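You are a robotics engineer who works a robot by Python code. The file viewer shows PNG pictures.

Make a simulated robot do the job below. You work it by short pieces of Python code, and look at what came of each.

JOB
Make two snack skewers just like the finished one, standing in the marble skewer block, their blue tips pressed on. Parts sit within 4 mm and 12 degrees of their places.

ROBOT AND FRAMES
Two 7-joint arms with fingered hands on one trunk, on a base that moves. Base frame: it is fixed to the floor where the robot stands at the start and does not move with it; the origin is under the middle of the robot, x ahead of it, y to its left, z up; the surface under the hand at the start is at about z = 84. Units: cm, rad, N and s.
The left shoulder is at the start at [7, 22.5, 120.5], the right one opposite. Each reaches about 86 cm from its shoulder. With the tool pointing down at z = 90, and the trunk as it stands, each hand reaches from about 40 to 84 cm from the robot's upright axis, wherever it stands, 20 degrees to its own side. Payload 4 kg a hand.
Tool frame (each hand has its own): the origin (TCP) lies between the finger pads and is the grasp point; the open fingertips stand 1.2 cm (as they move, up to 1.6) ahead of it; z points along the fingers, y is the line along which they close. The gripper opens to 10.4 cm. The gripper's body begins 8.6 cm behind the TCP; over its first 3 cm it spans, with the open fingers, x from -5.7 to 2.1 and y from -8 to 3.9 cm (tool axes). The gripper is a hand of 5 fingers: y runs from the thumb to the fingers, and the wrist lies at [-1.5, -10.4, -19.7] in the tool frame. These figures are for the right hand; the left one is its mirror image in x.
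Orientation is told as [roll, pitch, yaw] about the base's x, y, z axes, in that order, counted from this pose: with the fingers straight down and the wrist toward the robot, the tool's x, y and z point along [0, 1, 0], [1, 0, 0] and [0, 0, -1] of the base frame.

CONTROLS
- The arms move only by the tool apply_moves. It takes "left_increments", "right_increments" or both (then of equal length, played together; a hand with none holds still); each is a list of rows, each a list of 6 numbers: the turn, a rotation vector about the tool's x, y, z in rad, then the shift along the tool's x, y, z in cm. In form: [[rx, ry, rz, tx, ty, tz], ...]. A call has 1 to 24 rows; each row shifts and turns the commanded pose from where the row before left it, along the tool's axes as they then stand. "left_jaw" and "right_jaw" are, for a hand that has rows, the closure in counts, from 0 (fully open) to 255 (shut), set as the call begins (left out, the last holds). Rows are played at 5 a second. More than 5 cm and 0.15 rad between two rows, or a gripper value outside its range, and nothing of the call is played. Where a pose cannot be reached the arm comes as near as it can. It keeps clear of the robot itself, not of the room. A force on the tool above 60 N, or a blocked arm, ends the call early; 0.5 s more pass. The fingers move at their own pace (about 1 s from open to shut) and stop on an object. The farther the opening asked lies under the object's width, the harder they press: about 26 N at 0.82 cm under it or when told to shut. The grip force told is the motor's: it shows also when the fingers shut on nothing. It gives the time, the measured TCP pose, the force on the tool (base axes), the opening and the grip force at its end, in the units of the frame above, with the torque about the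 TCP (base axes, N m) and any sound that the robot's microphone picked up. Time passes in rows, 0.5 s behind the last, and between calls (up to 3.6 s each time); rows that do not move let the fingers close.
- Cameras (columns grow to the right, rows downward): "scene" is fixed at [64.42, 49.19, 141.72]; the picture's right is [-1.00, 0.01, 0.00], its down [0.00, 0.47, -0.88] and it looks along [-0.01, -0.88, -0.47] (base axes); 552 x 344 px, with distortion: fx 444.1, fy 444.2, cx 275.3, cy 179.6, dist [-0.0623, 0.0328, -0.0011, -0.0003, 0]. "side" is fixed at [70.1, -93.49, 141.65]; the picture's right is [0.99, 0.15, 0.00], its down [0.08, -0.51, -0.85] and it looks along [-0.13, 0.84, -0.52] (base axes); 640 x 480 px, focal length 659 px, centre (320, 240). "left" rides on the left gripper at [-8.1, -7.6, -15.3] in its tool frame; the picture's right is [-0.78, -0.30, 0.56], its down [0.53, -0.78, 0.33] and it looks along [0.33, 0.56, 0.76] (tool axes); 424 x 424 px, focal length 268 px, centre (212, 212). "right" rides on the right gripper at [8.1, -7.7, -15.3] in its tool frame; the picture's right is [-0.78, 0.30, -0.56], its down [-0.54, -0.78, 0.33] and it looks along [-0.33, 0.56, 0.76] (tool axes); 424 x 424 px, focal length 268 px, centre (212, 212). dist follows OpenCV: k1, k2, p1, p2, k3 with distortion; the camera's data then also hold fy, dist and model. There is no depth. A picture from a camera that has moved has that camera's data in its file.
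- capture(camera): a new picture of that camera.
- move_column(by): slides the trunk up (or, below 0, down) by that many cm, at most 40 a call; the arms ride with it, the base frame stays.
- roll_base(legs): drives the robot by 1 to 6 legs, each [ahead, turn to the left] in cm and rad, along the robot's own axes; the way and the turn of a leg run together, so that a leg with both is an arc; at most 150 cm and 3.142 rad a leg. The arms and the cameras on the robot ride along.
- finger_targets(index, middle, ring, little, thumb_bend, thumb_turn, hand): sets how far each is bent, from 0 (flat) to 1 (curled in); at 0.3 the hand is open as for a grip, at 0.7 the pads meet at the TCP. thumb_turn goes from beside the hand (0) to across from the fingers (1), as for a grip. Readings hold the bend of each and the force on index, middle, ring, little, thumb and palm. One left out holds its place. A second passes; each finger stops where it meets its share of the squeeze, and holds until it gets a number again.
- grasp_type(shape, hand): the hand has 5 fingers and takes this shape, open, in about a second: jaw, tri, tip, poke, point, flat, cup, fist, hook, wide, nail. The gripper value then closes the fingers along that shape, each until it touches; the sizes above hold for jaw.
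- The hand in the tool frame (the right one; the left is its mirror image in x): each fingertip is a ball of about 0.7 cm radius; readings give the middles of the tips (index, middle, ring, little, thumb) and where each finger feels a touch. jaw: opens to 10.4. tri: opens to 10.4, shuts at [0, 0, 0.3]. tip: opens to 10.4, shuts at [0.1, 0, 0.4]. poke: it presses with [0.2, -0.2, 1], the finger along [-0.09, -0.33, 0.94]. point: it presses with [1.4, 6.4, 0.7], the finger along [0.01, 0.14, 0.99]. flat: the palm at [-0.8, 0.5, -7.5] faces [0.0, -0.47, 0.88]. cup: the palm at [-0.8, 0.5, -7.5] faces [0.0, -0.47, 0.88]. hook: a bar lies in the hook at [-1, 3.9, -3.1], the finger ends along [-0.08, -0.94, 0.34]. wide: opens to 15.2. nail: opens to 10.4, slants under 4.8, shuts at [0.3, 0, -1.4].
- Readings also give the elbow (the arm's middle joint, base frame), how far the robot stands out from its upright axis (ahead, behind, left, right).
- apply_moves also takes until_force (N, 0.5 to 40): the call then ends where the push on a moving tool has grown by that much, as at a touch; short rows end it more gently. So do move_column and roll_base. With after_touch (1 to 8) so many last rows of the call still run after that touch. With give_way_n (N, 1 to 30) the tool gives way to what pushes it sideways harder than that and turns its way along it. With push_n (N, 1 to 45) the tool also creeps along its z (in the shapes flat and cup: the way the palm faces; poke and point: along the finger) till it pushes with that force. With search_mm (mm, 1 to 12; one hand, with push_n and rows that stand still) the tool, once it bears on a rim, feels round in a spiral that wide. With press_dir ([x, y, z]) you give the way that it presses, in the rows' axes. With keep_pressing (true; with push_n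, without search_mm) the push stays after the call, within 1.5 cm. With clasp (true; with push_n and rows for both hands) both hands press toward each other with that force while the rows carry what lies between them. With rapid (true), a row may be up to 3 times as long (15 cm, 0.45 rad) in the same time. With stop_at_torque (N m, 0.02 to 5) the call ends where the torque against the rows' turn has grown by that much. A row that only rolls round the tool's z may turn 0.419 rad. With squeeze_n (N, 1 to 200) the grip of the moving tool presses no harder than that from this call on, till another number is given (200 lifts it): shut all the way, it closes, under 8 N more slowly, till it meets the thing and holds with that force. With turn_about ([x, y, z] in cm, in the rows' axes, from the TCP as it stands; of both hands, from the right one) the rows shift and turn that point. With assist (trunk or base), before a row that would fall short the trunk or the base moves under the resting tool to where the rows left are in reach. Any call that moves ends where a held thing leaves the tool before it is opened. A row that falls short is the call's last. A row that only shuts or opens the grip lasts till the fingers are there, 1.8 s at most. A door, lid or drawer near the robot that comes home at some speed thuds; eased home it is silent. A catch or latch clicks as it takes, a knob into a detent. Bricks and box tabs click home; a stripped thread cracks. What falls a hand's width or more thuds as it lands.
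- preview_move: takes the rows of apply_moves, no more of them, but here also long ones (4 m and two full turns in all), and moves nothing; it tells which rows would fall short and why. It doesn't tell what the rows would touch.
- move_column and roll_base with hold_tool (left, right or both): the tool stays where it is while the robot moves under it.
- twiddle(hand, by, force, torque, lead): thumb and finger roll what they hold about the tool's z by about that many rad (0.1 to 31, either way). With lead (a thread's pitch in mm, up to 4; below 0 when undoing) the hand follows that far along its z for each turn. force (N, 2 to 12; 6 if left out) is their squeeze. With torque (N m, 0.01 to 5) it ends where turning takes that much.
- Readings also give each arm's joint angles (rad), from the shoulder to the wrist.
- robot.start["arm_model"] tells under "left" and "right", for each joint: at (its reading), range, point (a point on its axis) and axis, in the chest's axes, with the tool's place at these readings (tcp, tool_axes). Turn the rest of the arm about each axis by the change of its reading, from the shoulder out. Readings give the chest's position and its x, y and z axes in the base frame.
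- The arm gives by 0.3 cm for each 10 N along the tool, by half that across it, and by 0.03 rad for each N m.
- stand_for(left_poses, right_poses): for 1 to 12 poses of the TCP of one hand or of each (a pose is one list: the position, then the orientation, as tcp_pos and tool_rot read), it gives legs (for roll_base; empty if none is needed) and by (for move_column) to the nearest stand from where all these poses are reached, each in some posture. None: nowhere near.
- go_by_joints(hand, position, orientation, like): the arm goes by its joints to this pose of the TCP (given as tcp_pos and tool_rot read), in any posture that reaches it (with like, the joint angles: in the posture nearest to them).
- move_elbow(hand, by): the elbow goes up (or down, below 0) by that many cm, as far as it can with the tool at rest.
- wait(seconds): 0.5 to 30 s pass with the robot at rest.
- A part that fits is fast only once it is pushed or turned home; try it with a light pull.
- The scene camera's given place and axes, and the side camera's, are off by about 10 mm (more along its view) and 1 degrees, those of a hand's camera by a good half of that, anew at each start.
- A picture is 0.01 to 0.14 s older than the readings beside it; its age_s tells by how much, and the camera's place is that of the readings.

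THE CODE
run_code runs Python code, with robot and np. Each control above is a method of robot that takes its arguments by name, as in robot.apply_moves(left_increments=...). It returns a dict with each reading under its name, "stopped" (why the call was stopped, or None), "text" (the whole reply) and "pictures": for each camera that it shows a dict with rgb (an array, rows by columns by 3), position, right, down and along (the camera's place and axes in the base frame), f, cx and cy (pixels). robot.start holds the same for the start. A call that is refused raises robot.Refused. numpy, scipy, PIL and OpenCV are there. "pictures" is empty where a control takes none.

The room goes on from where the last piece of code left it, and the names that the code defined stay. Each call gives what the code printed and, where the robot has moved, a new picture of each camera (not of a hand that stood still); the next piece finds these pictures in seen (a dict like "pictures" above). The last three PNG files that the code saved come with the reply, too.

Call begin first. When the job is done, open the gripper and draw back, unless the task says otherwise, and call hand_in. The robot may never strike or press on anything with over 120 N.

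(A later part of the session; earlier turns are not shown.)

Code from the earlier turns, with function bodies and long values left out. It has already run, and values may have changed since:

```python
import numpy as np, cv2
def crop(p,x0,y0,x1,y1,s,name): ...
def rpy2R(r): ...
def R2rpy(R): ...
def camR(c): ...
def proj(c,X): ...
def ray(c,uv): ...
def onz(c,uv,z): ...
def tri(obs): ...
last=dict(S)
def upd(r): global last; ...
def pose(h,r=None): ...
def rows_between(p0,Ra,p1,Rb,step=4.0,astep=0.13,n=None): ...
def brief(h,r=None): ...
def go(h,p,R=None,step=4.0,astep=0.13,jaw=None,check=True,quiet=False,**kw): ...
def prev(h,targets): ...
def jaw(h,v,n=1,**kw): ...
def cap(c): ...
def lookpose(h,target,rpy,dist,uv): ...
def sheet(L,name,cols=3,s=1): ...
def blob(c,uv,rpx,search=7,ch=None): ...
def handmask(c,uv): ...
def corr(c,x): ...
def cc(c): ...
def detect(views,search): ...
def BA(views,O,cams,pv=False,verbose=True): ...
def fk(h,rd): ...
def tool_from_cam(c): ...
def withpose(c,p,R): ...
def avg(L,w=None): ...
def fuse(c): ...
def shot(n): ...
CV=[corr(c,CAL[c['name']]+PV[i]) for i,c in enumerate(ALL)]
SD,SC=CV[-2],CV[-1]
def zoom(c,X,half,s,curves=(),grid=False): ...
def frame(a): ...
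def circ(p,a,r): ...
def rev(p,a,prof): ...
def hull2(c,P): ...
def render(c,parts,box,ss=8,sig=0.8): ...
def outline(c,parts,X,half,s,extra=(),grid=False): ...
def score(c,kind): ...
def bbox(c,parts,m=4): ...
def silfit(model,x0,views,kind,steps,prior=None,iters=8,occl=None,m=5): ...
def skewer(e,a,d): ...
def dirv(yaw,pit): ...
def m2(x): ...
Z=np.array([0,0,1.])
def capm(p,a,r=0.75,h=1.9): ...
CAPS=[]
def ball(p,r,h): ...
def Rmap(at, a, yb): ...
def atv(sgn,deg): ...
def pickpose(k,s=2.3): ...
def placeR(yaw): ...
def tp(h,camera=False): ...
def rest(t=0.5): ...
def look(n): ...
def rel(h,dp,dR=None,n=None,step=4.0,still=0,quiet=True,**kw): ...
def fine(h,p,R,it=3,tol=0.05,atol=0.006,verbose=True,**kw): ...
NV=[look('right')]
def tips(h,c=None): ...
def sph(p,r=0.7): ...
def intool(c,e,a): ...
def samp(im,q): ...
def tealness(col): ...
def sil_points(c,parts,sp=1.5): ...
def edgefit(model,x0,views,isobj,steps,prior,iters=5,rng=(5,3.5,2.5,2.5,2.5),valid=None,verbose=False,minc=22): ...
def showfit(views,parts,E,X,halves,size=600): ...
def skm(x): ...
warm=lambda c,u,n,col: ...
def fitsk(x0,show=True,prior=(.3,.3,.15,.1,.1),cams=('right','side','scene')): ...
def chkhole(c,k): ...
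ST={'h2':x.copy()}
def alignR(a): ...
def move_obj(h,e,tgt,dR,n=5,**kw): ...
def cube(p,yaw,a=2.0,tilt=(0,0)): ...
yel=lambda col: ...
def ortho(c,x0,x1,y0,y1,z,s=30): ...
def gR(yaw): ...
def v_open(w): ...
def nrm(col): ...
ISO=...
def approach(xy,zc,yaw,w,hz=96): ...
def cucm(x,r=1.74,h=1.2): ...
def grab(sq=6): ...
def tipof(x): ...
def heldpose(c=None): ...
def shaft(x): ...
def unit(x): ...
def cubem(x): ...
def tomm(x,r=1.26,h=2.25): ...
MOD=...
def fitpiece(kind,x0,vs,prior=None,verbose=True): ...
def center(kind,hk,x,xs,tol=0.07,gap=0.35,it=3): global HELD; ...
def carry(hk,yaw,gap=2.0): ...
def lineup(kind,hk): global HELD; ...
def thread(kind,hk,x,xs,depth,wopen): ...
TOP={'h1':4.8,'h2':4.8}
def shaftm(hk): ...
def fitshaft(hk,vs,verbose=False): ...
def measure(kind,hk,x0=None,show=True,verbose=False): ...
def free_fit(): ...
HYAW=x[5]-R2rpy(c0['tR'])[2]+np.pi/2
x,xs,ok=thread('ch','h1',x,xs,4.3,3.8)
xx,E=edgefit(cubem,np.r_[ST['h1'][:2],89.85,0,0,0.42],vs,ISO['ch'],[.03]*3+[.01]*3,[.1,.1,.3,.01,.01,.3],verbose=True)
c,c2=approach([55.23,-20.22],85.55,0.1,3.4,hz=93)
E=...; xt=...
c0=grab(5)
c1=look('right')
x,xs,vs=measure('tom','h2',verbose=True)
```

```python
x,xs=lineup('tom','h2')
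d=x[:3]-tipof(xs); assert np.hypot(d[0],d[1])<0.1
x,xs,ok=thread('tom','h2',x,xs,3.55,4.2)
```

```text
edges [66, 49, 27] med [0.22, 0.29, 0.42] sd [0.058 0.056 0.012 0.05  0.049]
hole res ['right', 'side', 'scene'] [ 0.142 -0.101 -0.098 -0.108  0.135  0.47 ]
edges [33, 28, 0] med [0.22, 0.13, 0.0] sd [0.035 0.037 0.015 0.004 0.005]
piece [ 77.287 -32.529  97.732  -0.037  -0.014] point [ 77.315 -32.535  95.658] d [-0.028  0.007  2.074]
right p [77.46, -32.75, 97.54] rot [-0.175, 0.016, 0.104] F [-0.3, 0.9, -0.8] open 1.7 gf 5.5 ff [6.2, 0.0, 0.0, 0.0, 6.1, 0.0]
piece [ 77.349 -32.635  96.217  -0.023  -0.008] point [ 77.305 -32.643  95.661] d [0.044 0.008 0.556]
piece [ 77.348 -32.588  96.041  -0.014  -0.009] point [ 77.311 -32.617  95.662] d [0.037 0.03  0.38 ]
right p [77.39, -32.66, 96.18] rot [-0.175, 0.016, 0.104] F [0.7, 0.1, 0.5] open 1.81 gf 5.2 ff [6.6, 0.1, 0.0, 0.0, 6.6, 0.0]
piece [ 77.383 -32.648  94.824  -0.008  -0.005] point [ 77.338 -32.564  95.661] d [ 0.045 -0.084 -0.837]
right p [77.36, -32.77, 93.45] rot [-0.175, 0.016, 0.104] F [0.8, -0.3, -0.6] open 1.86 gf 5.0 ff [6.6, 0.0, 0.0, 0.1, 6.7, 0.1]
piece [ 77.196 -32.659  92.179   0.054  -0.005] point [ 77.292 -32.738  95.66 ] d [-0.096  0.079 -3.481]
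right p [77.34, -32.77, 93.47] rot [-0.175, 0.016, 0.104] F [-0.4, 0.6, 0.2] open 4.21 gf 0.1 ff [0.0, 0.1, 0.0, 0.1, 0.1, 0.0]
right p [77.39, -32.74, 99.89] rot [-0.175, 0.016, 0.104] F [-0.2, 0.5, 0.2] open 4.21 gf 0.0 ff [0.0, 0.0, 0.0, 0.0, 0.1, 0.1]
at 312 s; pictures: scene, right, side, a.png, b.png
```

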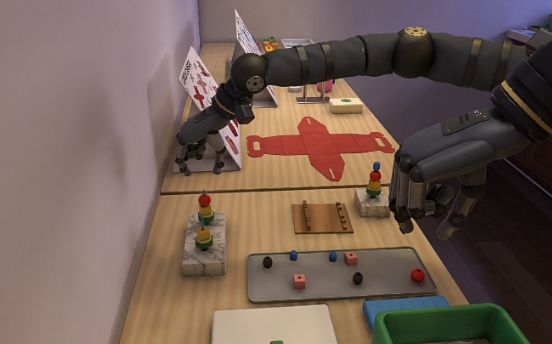

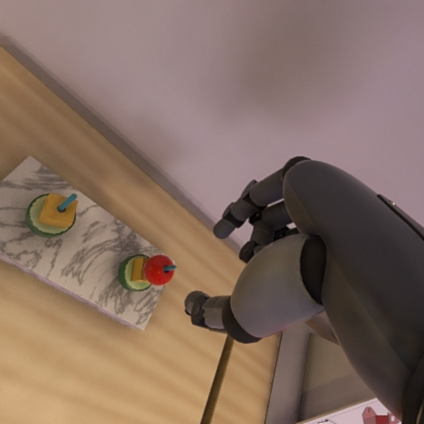

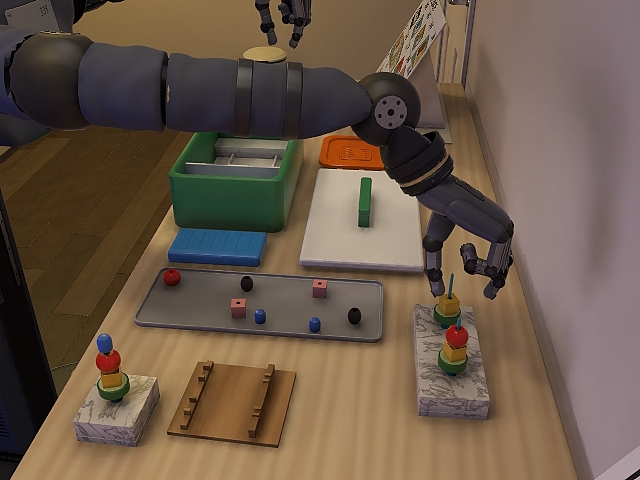

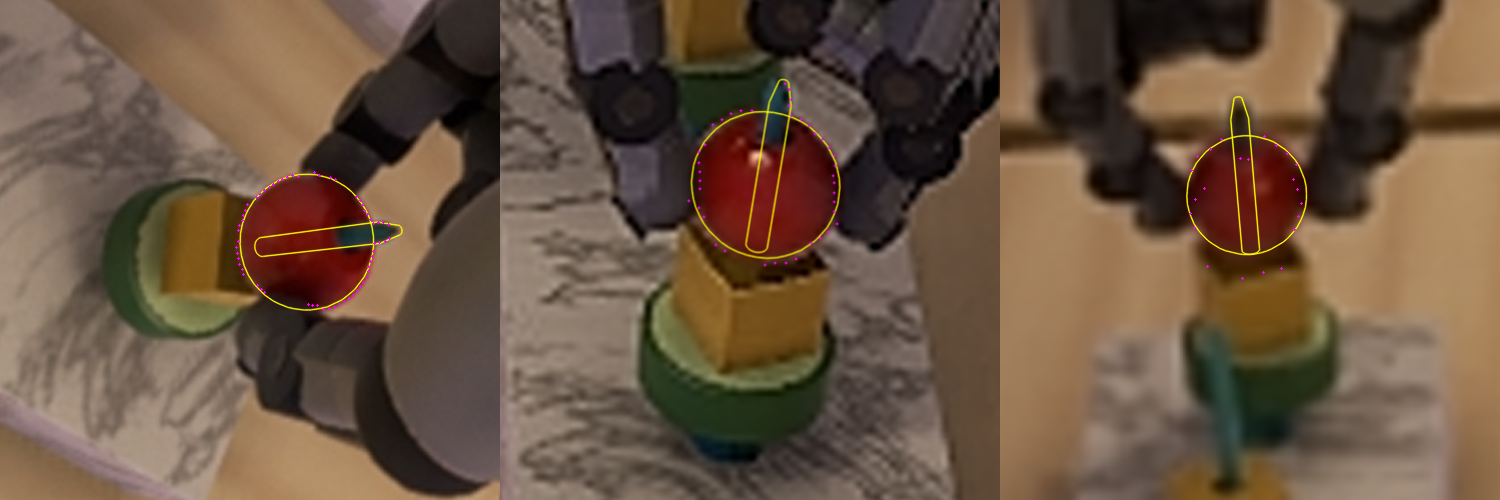

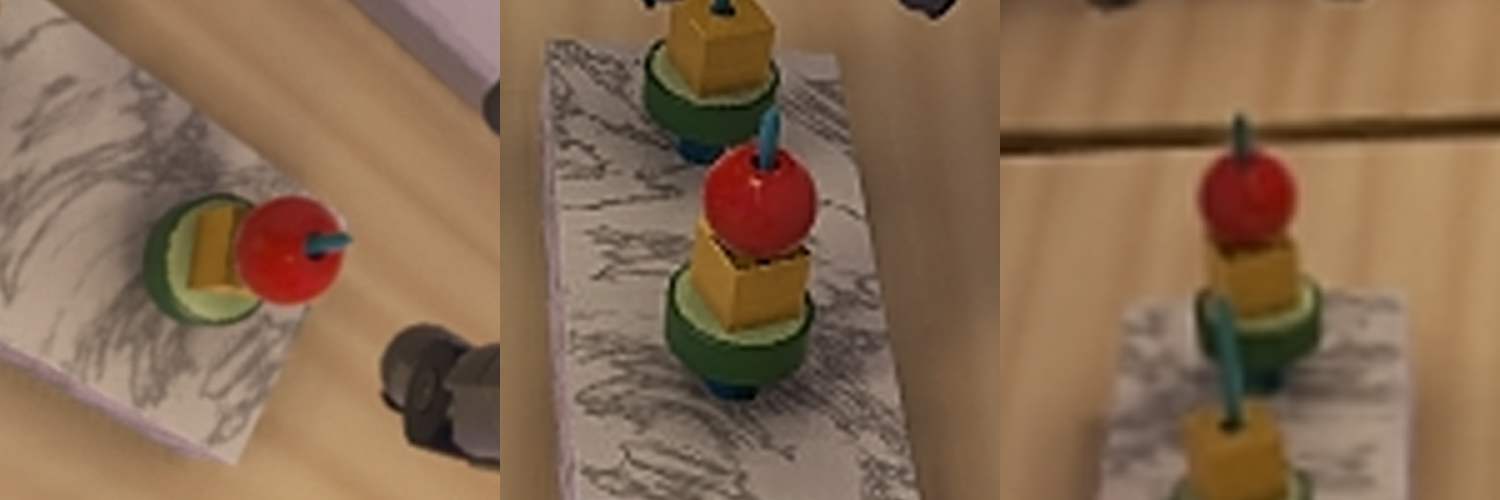

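```python
TOP['h2']=9.1
free_fit()
go('right',[62,-24,99],step=3.5,quiet=True)
c,c2=approach([35.86,-16.82],85.55,1.5,3.4,hz=92)
xt,E=edgefit(lambda x:tomm(list(x[:3])+[0,0],1.29,2.25),[35.86,-16.82,84.43],[c,c2,SD,SC],ISO['tom'],[.03]*3,[.2]*3,verbose=True); print(xt, last['right_elbow'])
sheet(showfit([c,c2,look('side')],tomm(list(xt[:3])+[0,0],1.29,2.25),[e for e in E if e[0]<2],xt[:3]+Z,[60,60,40],500),'a.png',3)
```

```text
edges [32, 32, 5] med [0.15, 0.08, 0.3] sd [0.036 0.034 0.015 0.004 0.004]
h1 [ 76.579 -23.625  85.113  -0.001   0.008] [ 76.573 -23.542  95.663]
edges [11, 7, 0] med [0.42, 0.29, 0.0] sd [0.039 0.039 0.015 0.004 0.005]
h2 [ 77.222 -32.541  85.11    0.004  -0.004] [ 77.265 -32.579  95.66 ]
every row is in reach
fine err [0.062 0.001 0.032] 0.0056 it 0
right p [35.74, -16.8, 86.01] rot [-0.171, 0.0, 1.505] F [-0.2, 0.0, -0.9] open 3.47 gf 0.0 ff [0.1, 0.0, 0.0, 0.0, 0.0, 0.0]
fine err [-0.009  0.03   0.021] 0.0036 it 1
tips [[ 36.123 -14.392  85.532]
 [ 35.732 -19.256  85.636]] mid [ 0.067 -0.004  0.034]
edges [47, 57, 36, 30] med [0.55, 0.32, 0.32, 0.18] sd [0.013 0.011 0.017]
[ 35.871 -16.747  84.439] [21.38, -52.45, 119.26]
at 321 s; pictures: scene, right, side, a.png
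```

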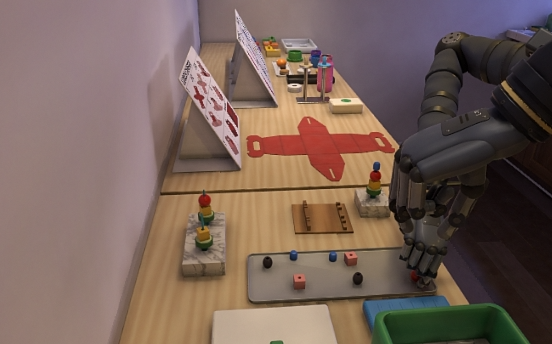

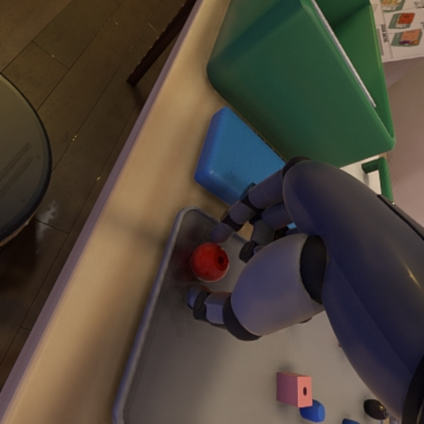

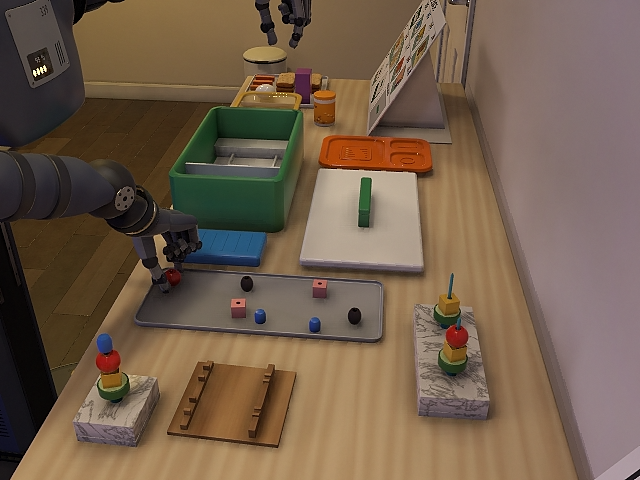

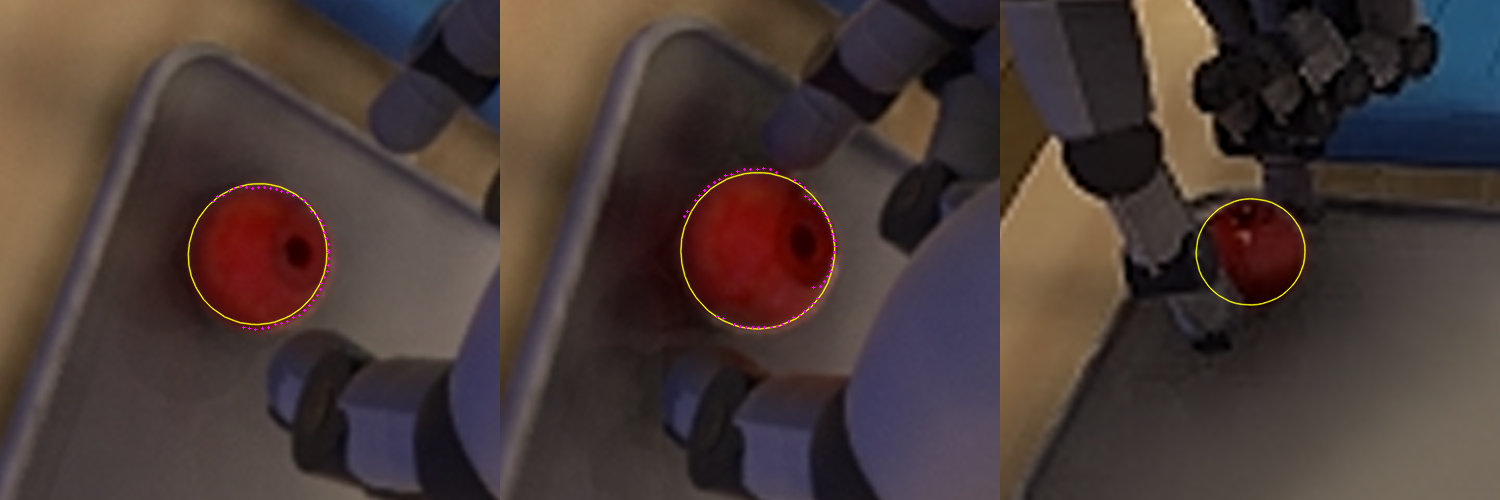

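```python
c0=grab(5); HELD=intool(c0,xt[:3],Z)
rel('right',[0,0,2.8],n=7,still=1,quiet=False)
c1=look('right'); sheet([zoom(c2,[212,262],50,5),zoom(c0,[212,262],50,5),zoom(c1,[212,262],50,5)],'b.png',3)
assert last['right_finger forces'][0]>1.5 and last['right_opening']>1.3
carry('h1',0.1)
x,xs=lineup('tom','h1'); brief('right')
```

```text
right p [35.81, -16.82, 85.87] rot [-0.171, -0.001, 1.497] F [-0.4, 1.3, 1.4] open 2.51 gf 5.1 ff [4.5, 0.0, 0.0, 0.1, 4.4, 0.0]
touch [[0.11, 1.41, 0.32], None, None, None, [0.08, -1.2, 0.31]] tips [[0.1, 1.9, 0.32], [-0.03, -1.84, 0.29]]
right p [35.87, -16.84, 88.73] rot [-0.171, -0.001, 1.497] F [0.0, 1.1, -0.2] open 2.51 gf 5.3 ff [4.6, 0.0, 0.1, 0.0, 4.5, 0.0]
right p [76.7, -23.56, 98.93] rot [-0.168, -0.004, 0.096] F [-0.1, 0.3, -0.5] open 2.51 gf 5.0 ff [4.4, 0.1, 0.0, 0.1, 4.5, 0.0]
edges [65, 44, 28] med [0.21, 0.24, 0.48] sd [0.058 0.057 0.014 0.051 0.051]
hole res ['right', 'side', 'scene'] [-0.075  0.091  0.253 -0.135 -0.092  0.152]
edges [34, 34, 5] med [0.19, 0.12, 0.26] sd [0.035 0.037 0.014 0.004 0.004]
piece [ 76.786 -23.472  97.743  -0.035   0.005] point [ 76.595 -23.566  95.669] d [0.19  0.094 2.074]
right p [76.51, -23.5, 97.5] rot [-0.165, 0.023, 0.095] F [0.4, 0.4, 0.7] open 2.51 gf 4.9 ff [4.5, 0.1, 0.1, 0.0, 4.6, 0.0]
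piece [ 76.554 -23.42   96.222   0.      0.002] point [ 76.586 -23.543  95.665] d [-0.033  0.123  0.557]
piece [ 76.557 -23.675  96.011  -0.004  -0.007] point [ 76.58  -23.624  95.664] d [-0.023 -0.05   0.347]
right p [76.43, -23.77, 97.3] rot [-0.165, 0.023, 0.095] F [0.2, 0.5, -1.9] open 2.51 gf 4.4 ff [4.5, 0.0, 0.0, 0.0, 4.5, 0.1]
at 335 s; pictures: scene, right, side, b.png, a.png
```

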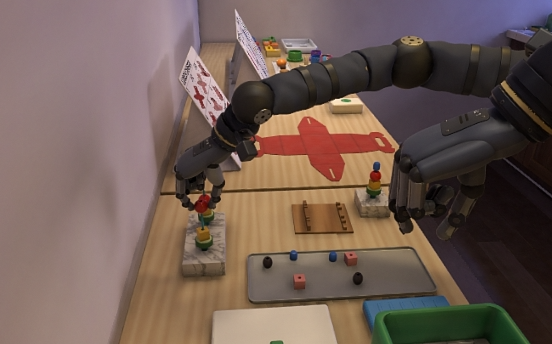

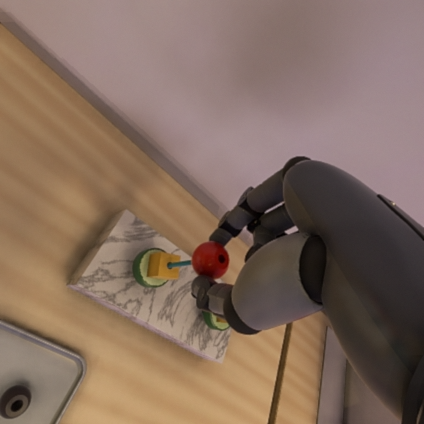

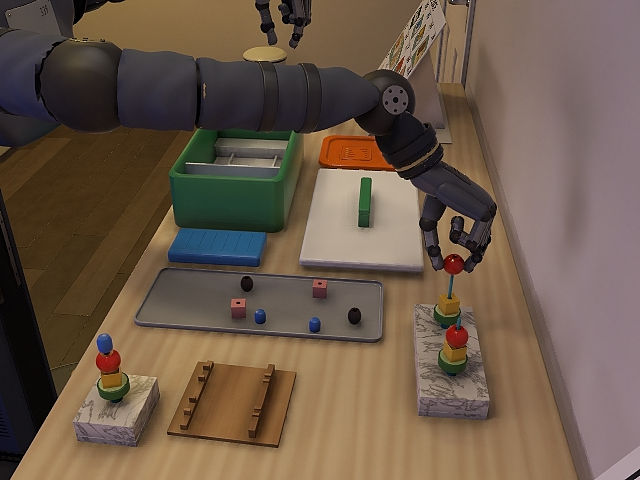

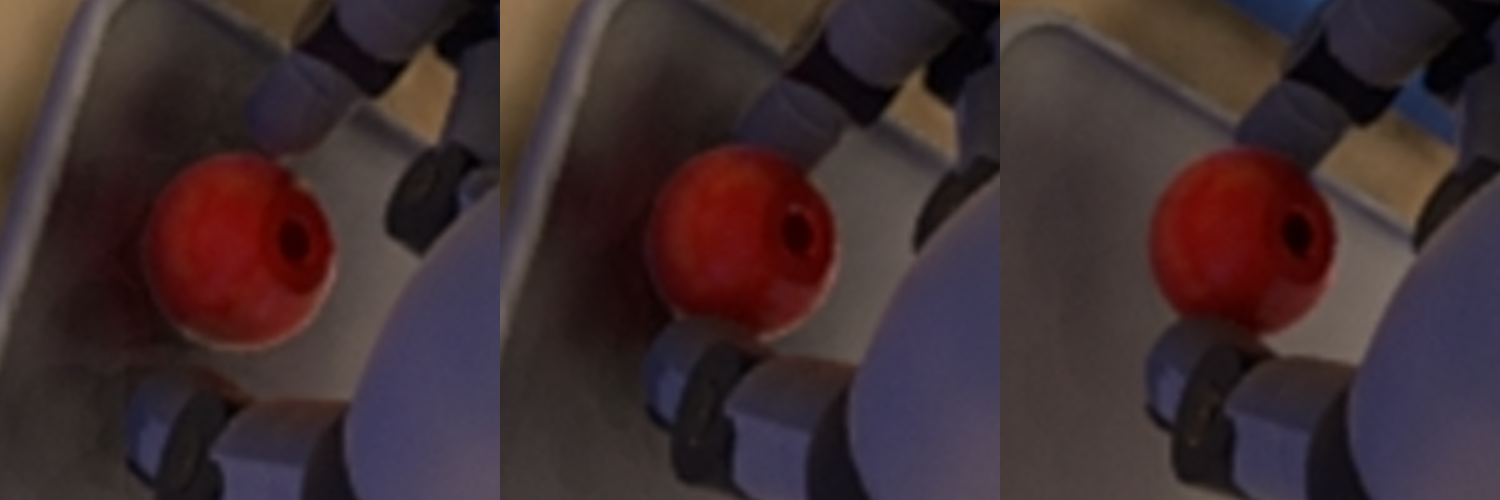

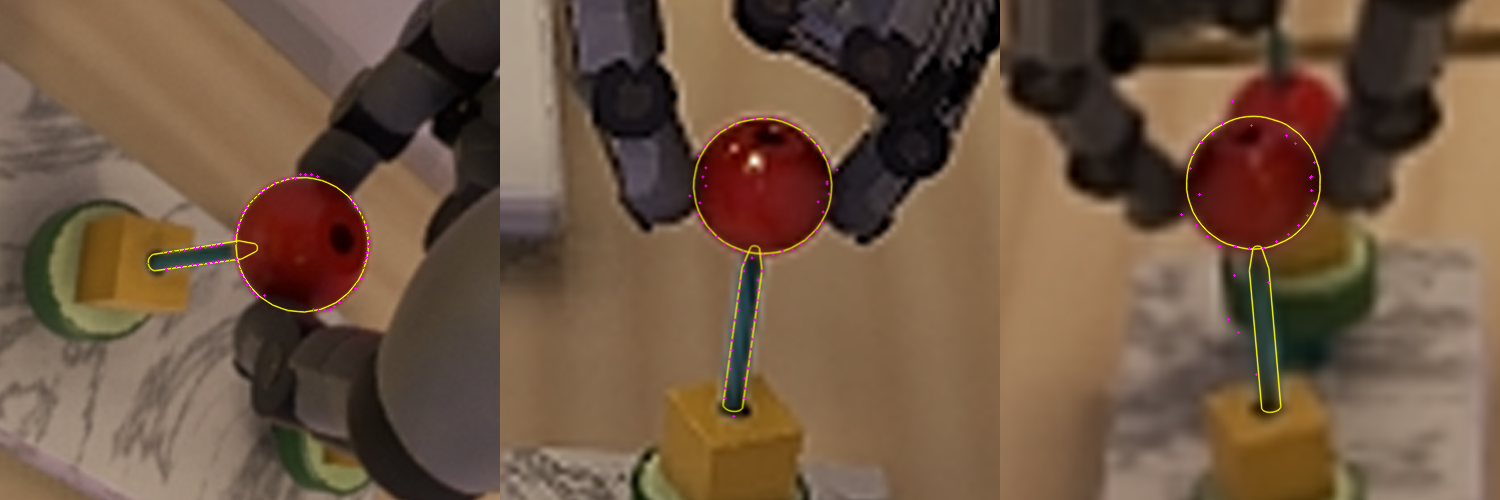

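```python
x,xs,ok=thread('tom','h1',x,xs,3.55,4.2)
assert ok
TOP['h1']=9.1
free_fit()
go('right',[66,-24,100],step=3.5,quiet=True)
c,c2=approach(CAPS[0][:2],85.42,0.05,2.4,hz=93)
def capg(x): return [rev(x[:3],Z,[(0,x[3]),(x[4],x[3]),(x[5],x[6])])]
xc,E=edgefit(capg,[CAPS[0][0],CAPS[0][1],84.43,0.75,1.5,1.9,0.4],[c,c2,SD,SC,CV[6],CV[2]],ISO['cap'],[.03]*7,[.1,.1,.03]+[.2]*4,verbose=True); print(xc)
sheet(showfit([c,c2,SD],capg(xc),[e for e in E if e[0]<3],xc[:3]+Z,[35,35,18],500),'a.png',3)
```

```text
right p [76.42, -23.79, 96.23] rot [-0.165, 0.023, 0.095] F [0.2, -0.2, 1.0] open 2.51 gf 5.1 ff [4.3, 0.0, 0.0, 0.1, 4.6, 0.0]
piece [ 76.566 -23.663  94.887  -0.002  -0.005] point [ 76.585 -23.663  95.666] d [-0.019 -0.    -0.779]
right p [76.35, -23.83, 93.42] rot [-0.165, 0.023, 0.095] F [-0.2, -0.1, -0.4] open 2.3 gf 5.1 ff [4.2, 0.0, 0.0, 0.0, 4.2, 0.0]
piece [ 76.519 -23.655  92.006  -0.001  -0.042] point [ 76.533 -23.658  95.669] d [-0.014  0.003 -3.663]
right p [76.36, -23.83, 93.44] rot [-0.165, 0.023, 0.095] F [0.1, -0.7, -0.1] open 4.2 gf 0.0 ff [0.0, 0.1, 0.1, 0.0, 0.0, 0.0]
right p [76.37, -23.82, 99.92] rot [-0.165, 0.023, 0.095] F [1.4, -0.1, -0.1] open 4.2 gf 0.1 ff [0.1, 0.0, 0.1, 0.0, 0.0, 0.0]
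edges [8, 11, 3] med [0.29, 0.16, 0.23] sd [0.039 0.039 0.015 0.004 0.005]
h1 [ 76.577 -23.645  85.115  -0.001   0.004] [ 76.563 -23.599  95.665]
edges [0, 7, 0] med [0.0, 0.05, 0.0] sd [0.039 0.04  0.015 0.005 0.018]
h2 [ 77.224 -32.546  85.113   0.006  -0.001] [ 77.288 -32.561  95.663]
every row is in reach
fine err [-0.014  0.032  0.123] 0.0055 it 2
right p [59.1, -24.06, 85.85] rot [-0.169, 0.0, 0.054] F [0.7, 0.1, 0.1] open 2.31 gf 0.1 ff [0.1, 0.0, 0.0, 0.1, 0.0, 0.1]
fine err [-0.015  0.02   0.007] 0.0053 it 1
tips [[ 60.951 -23.866  85.393]
 [ 57.033 -24.184  85.508]] mid [ 0.033 -0.064  0.031]
edges [46, 38, 28, 17, 34, 26] med [0.33, 0.34, 0.17, 0.06, 0.15, 0.23] sd [0.008 0.009 0.018 0.007 0.048 0.077 0.058]
[ 58.992 -23.912  84.452   0.762   1.249   1.731   0.508]
at 353 s; pictures: scene, right, side, b.png, a.png
```

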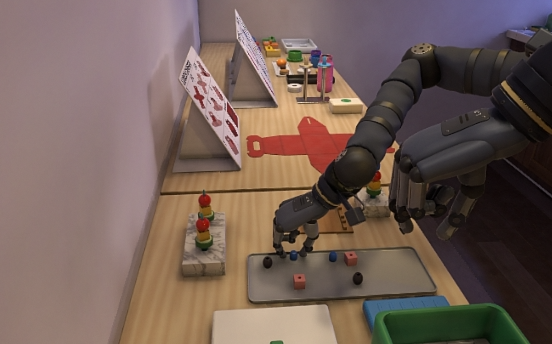

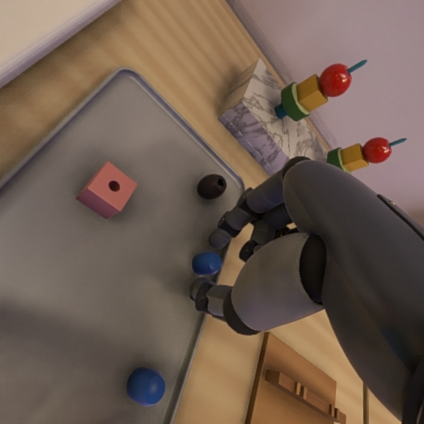

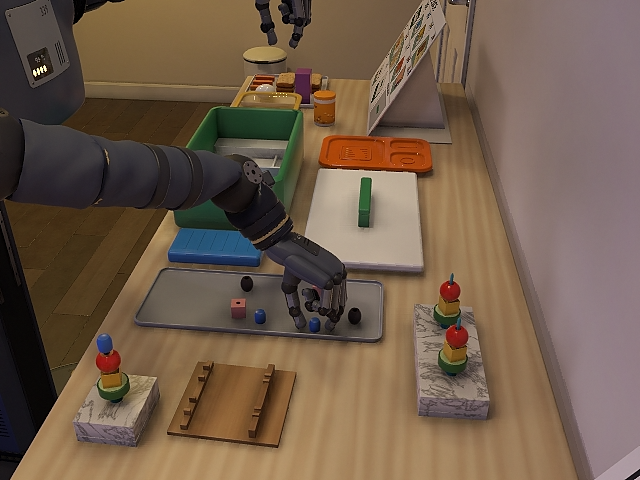

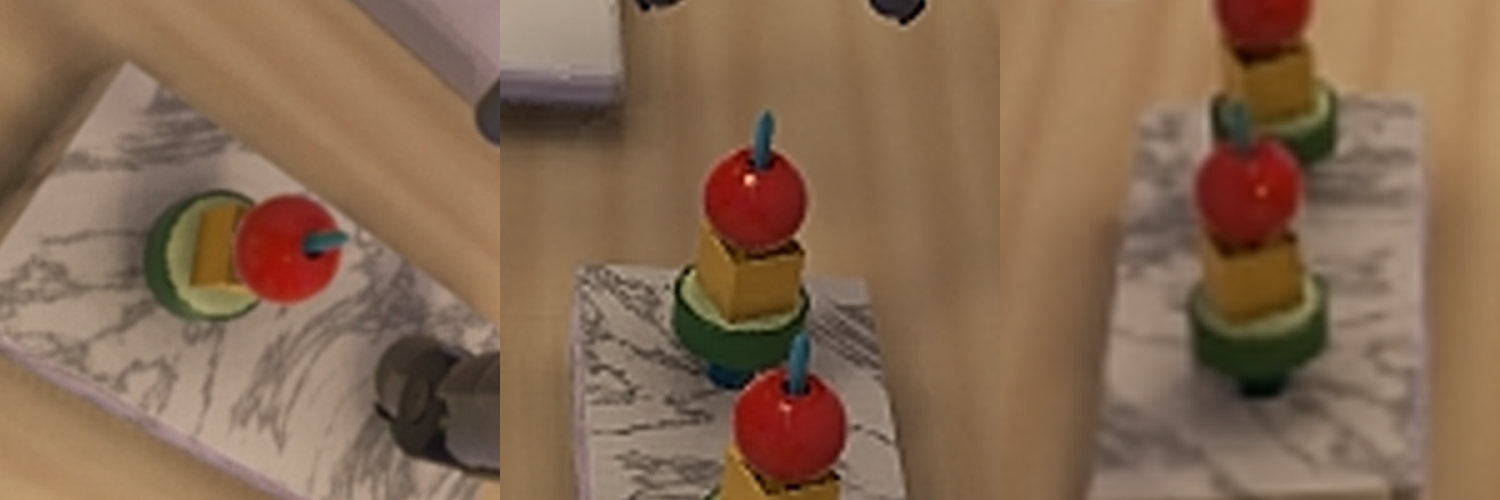

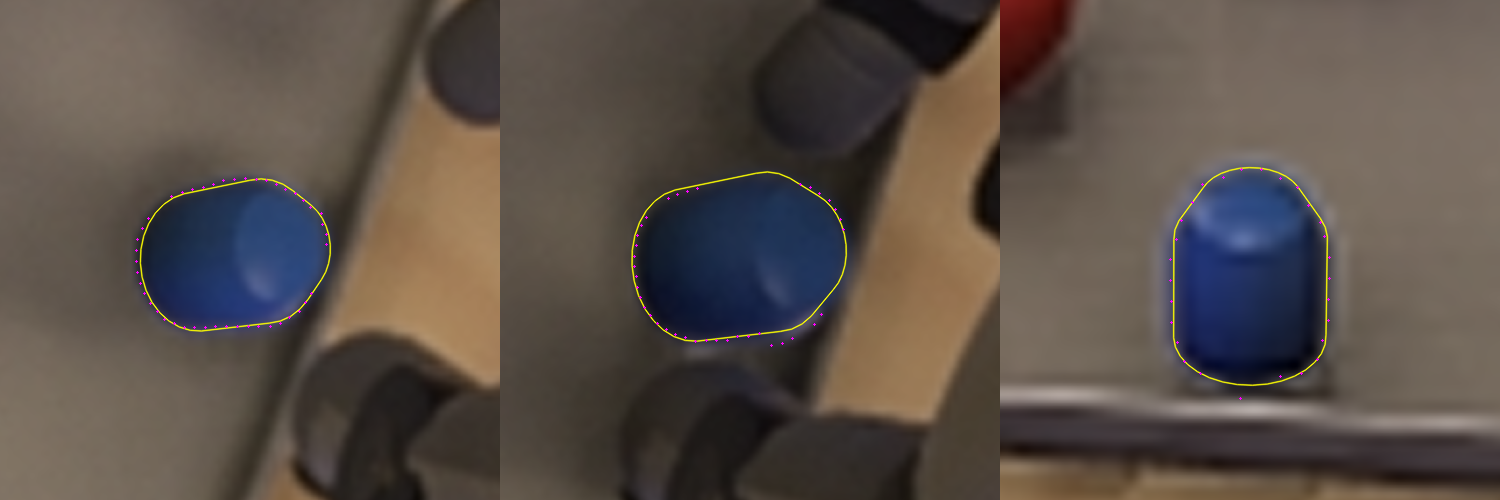

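```python
CAPP=[(0,0.76),(1.28,0.76),(1.58,0.62),(1.76,0.35)]
capmod=lambda x:[rev(x[:3],unit(x),CAPP)]
MOD['cap']=(capmod,None)
xc,E=edgefit(lambda x:capmod(list(x)+[0,0]),xc[:3],[c,c2,SD,SC,CV[6],CV[2]],ISO['cap'],[.03]*3,[.1]*3,verbose=True); print('tray cap',xc)
svs=[SD,SC,NV[0],CV[8],CV[9],CV[11]]
xsam,E=edgefit(lambda x:capmod(list(x)+[0,0]),[38.88,-43.44,94.7],svs,ISO['cap'],[.03]*3,[.3]*3,verbose=True); print('sample cap',xsam)
xtom,E2=edgefit(lambda x:tomm(list(x)+[0,0],1.29,2.25),[38.88,-43.44,91.85],svs[:3],ISO['tom'],[.03]*3,[.3]*3,verbose=True); print('sample tomato',xtom)
sheet(showfit(svs[:3],capmod(list(xsam)+[0,0]),[e for e in E if e[0]<3],xsam,[22,14,22],500),'b.png',3)
rel('right',[0,0.04,-0.07],still=1,until_force=1.5)
c0=grab(6); HELD=intool(c0,xc,Z)
rel('right',[0,0,2.8],n=7,still=1,quiet=False)
c1=look('right'); sheet([zoom(c2,[212,262],35,7),zoom(c0,[212,262],35,7),zoom(c1,[212,262],35,7)],'c.png',3)
assert last['right_finger forces'][0]>1.5 and last['right_opening']>0.6
carry('h2',0.1)
x,xs,vs=measure('cap','h2',verbose=True)
```

```text
edges [48, 40, 28, 19, 35, 25] med [0.42, 0.28, 0.18, 0.1, 0.2, 0.21] sd [0.008 0.009 0.016]
tray cap [ 58.984 -23.91   84.464]
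edges [35, 17, 30, 27, 32, 28] med [0.18, 0.23, 0.62, 0.39, 0.46, 0.43] sd [0.009 0.011 0.016]
sample cap [ 38.89  -43.431  94.75 ]
edges [47, 22, 31] med [0.88, 0.37, 1.04] sd [0.021 0.021 0.023]
sample tomato [ 38.945 -43.511  91.592]
right p [59.05, -24.04, 85.67] rot [-0.168, 0.0, 0.056] F [-0.5, -0.3, 0.3] open 1.19 gf 6.4 ff [6.6, 0.0, 0.0, 0.0, 5.9, 0.0]
touch [[0.05, 0.81, 0.51], None, None, None, [0.08, -0.89, 0.34]] tips [[0.06, 1.06, 0.37], [-0.04, -1.37, 0.35]]
right p [58.99, -23.99, 88.5] rot [-0.168, 0.0, 0.056] F [0.1, 0.5, -1.1] open 1.17 gf 5.5 ff [5.9, 0.0, 0.0, 0.1, 5.7, 0.0]
right p [77.3, -32.52, 98.73] rot [-0.163, -0.002, 0.098] F [-0.1, -0.4, -0.1] open 1.16 gf 5.7 ff [6.1, 0.0, 0.1, 0.0, 6.0, 0.0]
edges [26, 35, 15] med [0.2, 0.21, 0.68] sd [0.032 0.046 0.016 0.033 0.045]
hole res [] []
edges [11, 6, 0] med [0.2, 0.21, 0.0] sd [0.039 0.039 0.015 0.004 0.005]
piece [ 77.185 -32.445  97.651   0.012   0.017] point [ 77.269 -32.696  95.661] d [-0.084  0.25   1.99 ]
at 364 s; pictures: scene, right, side, b.png, c.png, a.png
```

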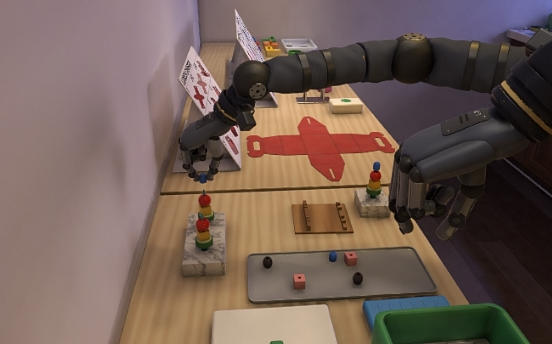

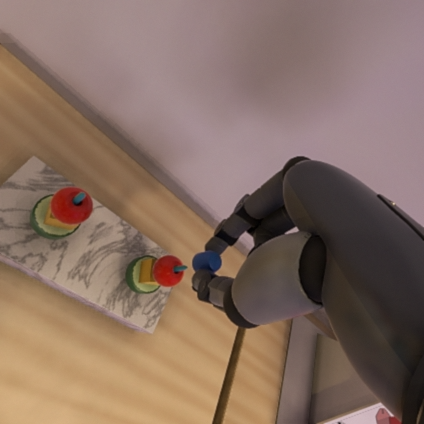

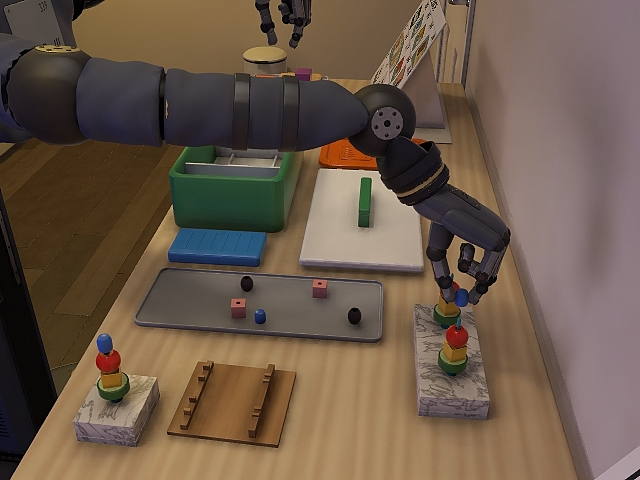

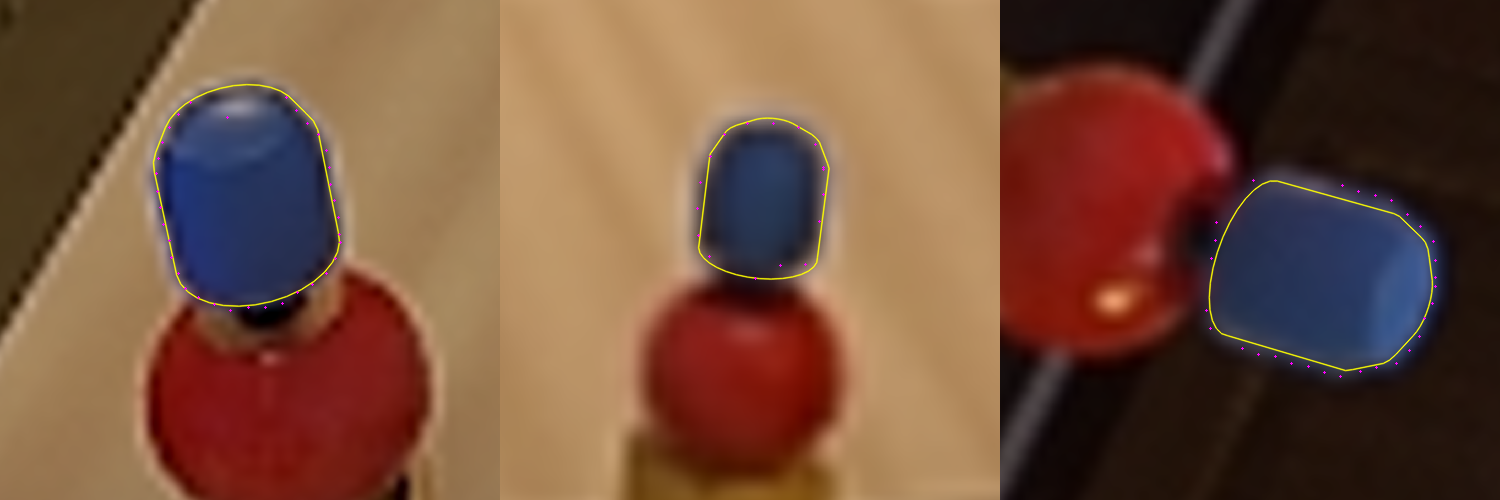

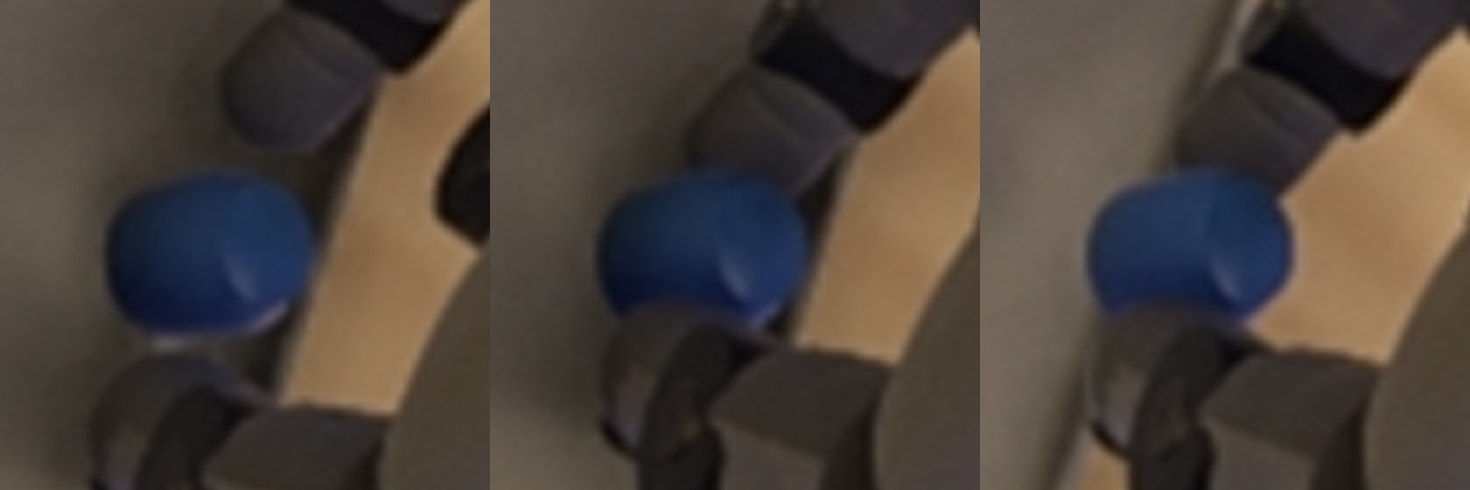

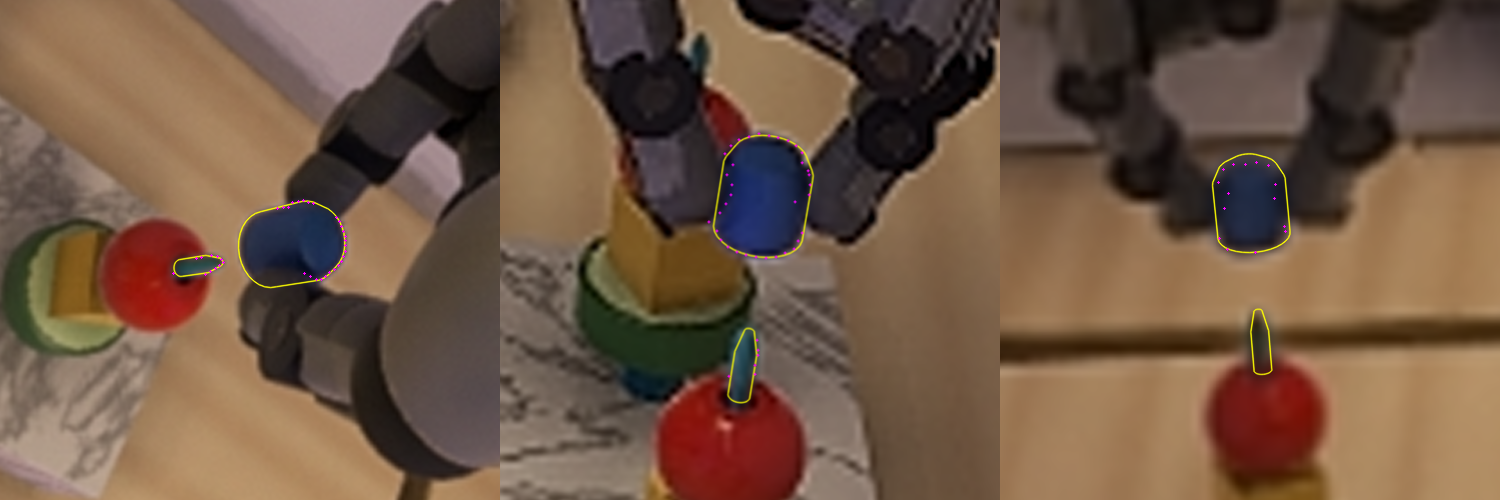

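```python
ISO['cap']=lambda c:(c[...,2]-c[...,0])/nrm(c)-0.03
def fitshaft(hk,vs,verbose=False):
    return edgefit(shaftm(hk),ST[hk],vs,lambda col:tealness(col)+0.01,[.03]*3+[.005]*2,(.04,.04,.015,.02,.02),valid=lambda c,u,n,col:(col[0]-col[2])/(col.sum()+20)>0.0 and col.sum()>110,verbose=verbose,rng=(2.5,2,1.5,1.5,1.5))
x,E=fitpiece('cap',x,vs); xs,Es=fitshaft('h2',vs,True); print(x,tipof(xs))
mid=(x[:3]+tipof(xs))/2
sheet(showfit(vs,capmod(x)+shaftm('h2')(xs),E+Es,mid,[36,24,15],640)+[zoom(vs[0],mid,36,640/72)[:640,:640]],'a.png',2)
```

```text
edges [34, 34, 18] med [0.18, 0.25, 0.62] sd [0.025 0.027 0.016 0.028 0.029]
hole res [] []
edges [21, 9, 0] med [0.28, 0.28, 0.0] sd [0.039 0.039 0.015 0.004 0.004]
[ 77.209 -32.474  97.658  -0.009   0.043] [ 77.256 -32.689  95.66 ]
at 364 s; pictures: a.png
```

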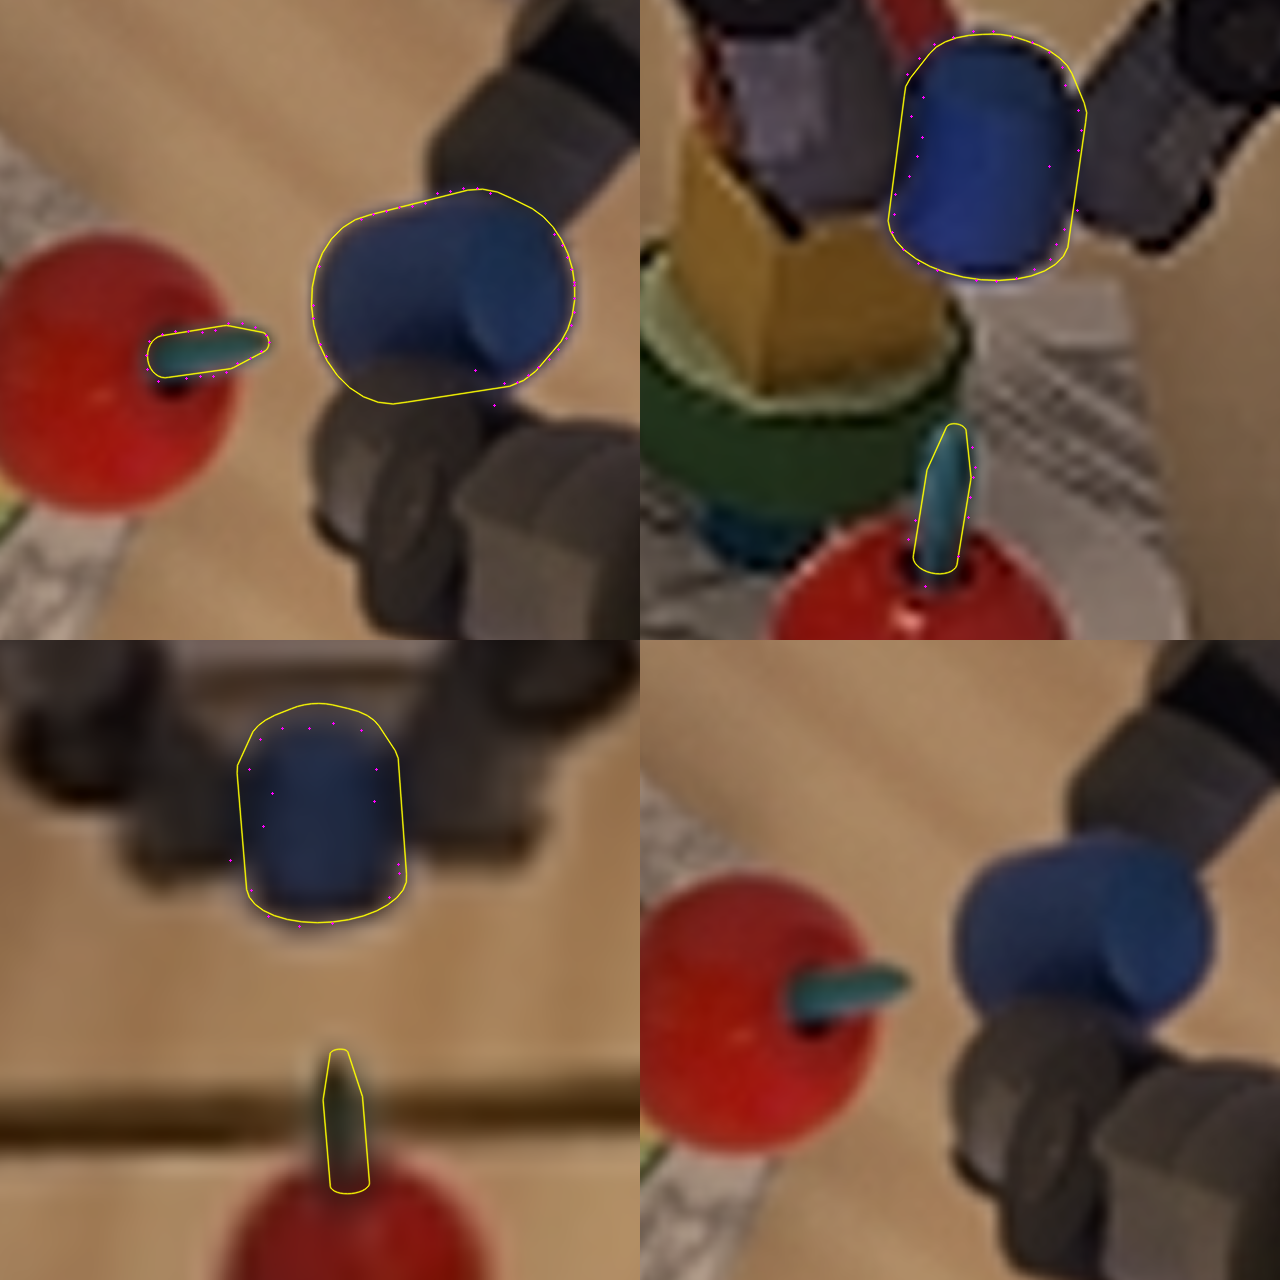

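```python
HELD=intool(vs[0],x[:3],unit(x*[1,1,1,0.5,0.5]))
rel('right',tipof(xs)+[0,0.02,0.55]-x[:3],n=4,still=2)
x,xs,vs=measure('cap','h2',verbose=True); HELD=intool(vs[0],x[:3],unit(x*[1,1,1,0.5,0.5]))
x,xs=center('cap','h2',x,xs,tol=0.06,gap=0.4)
vs=[look(n) for n in('right','side','scene')]
sheet([outline(c,capmod(x)+shaftm('h2')(xs),x[:3],h,500/(2*h),[circ(x[:3],Z,0.2)])[:499,:499] for c,h in zip(vs,(25,20,10))],'b.png',3)
```

```text
edges [33, 36, 16] med [0.15, 0.46, 0.46] sd [0.028 0.029 0.017 0.031 0.031]
hole res [] []
edges [14, 9, 0] med [0.36, 0.26, 0.0] sd [0.039 0.039 0.015 0.004 0.005]
piece [ 77.27  -32.791  96.223  -0.009   0.031] point [ 77.257 -32.706  95.661] d [ 0.013 -0.085  0.563]
piece [ 77.215 -32.607  96.048   0.008   0.033] point [ 77.272 -32.592  95.662] d [-0.057 -0.015  0.385]
at 366 s; pictures: scene, right, side, a.png, b.png
```

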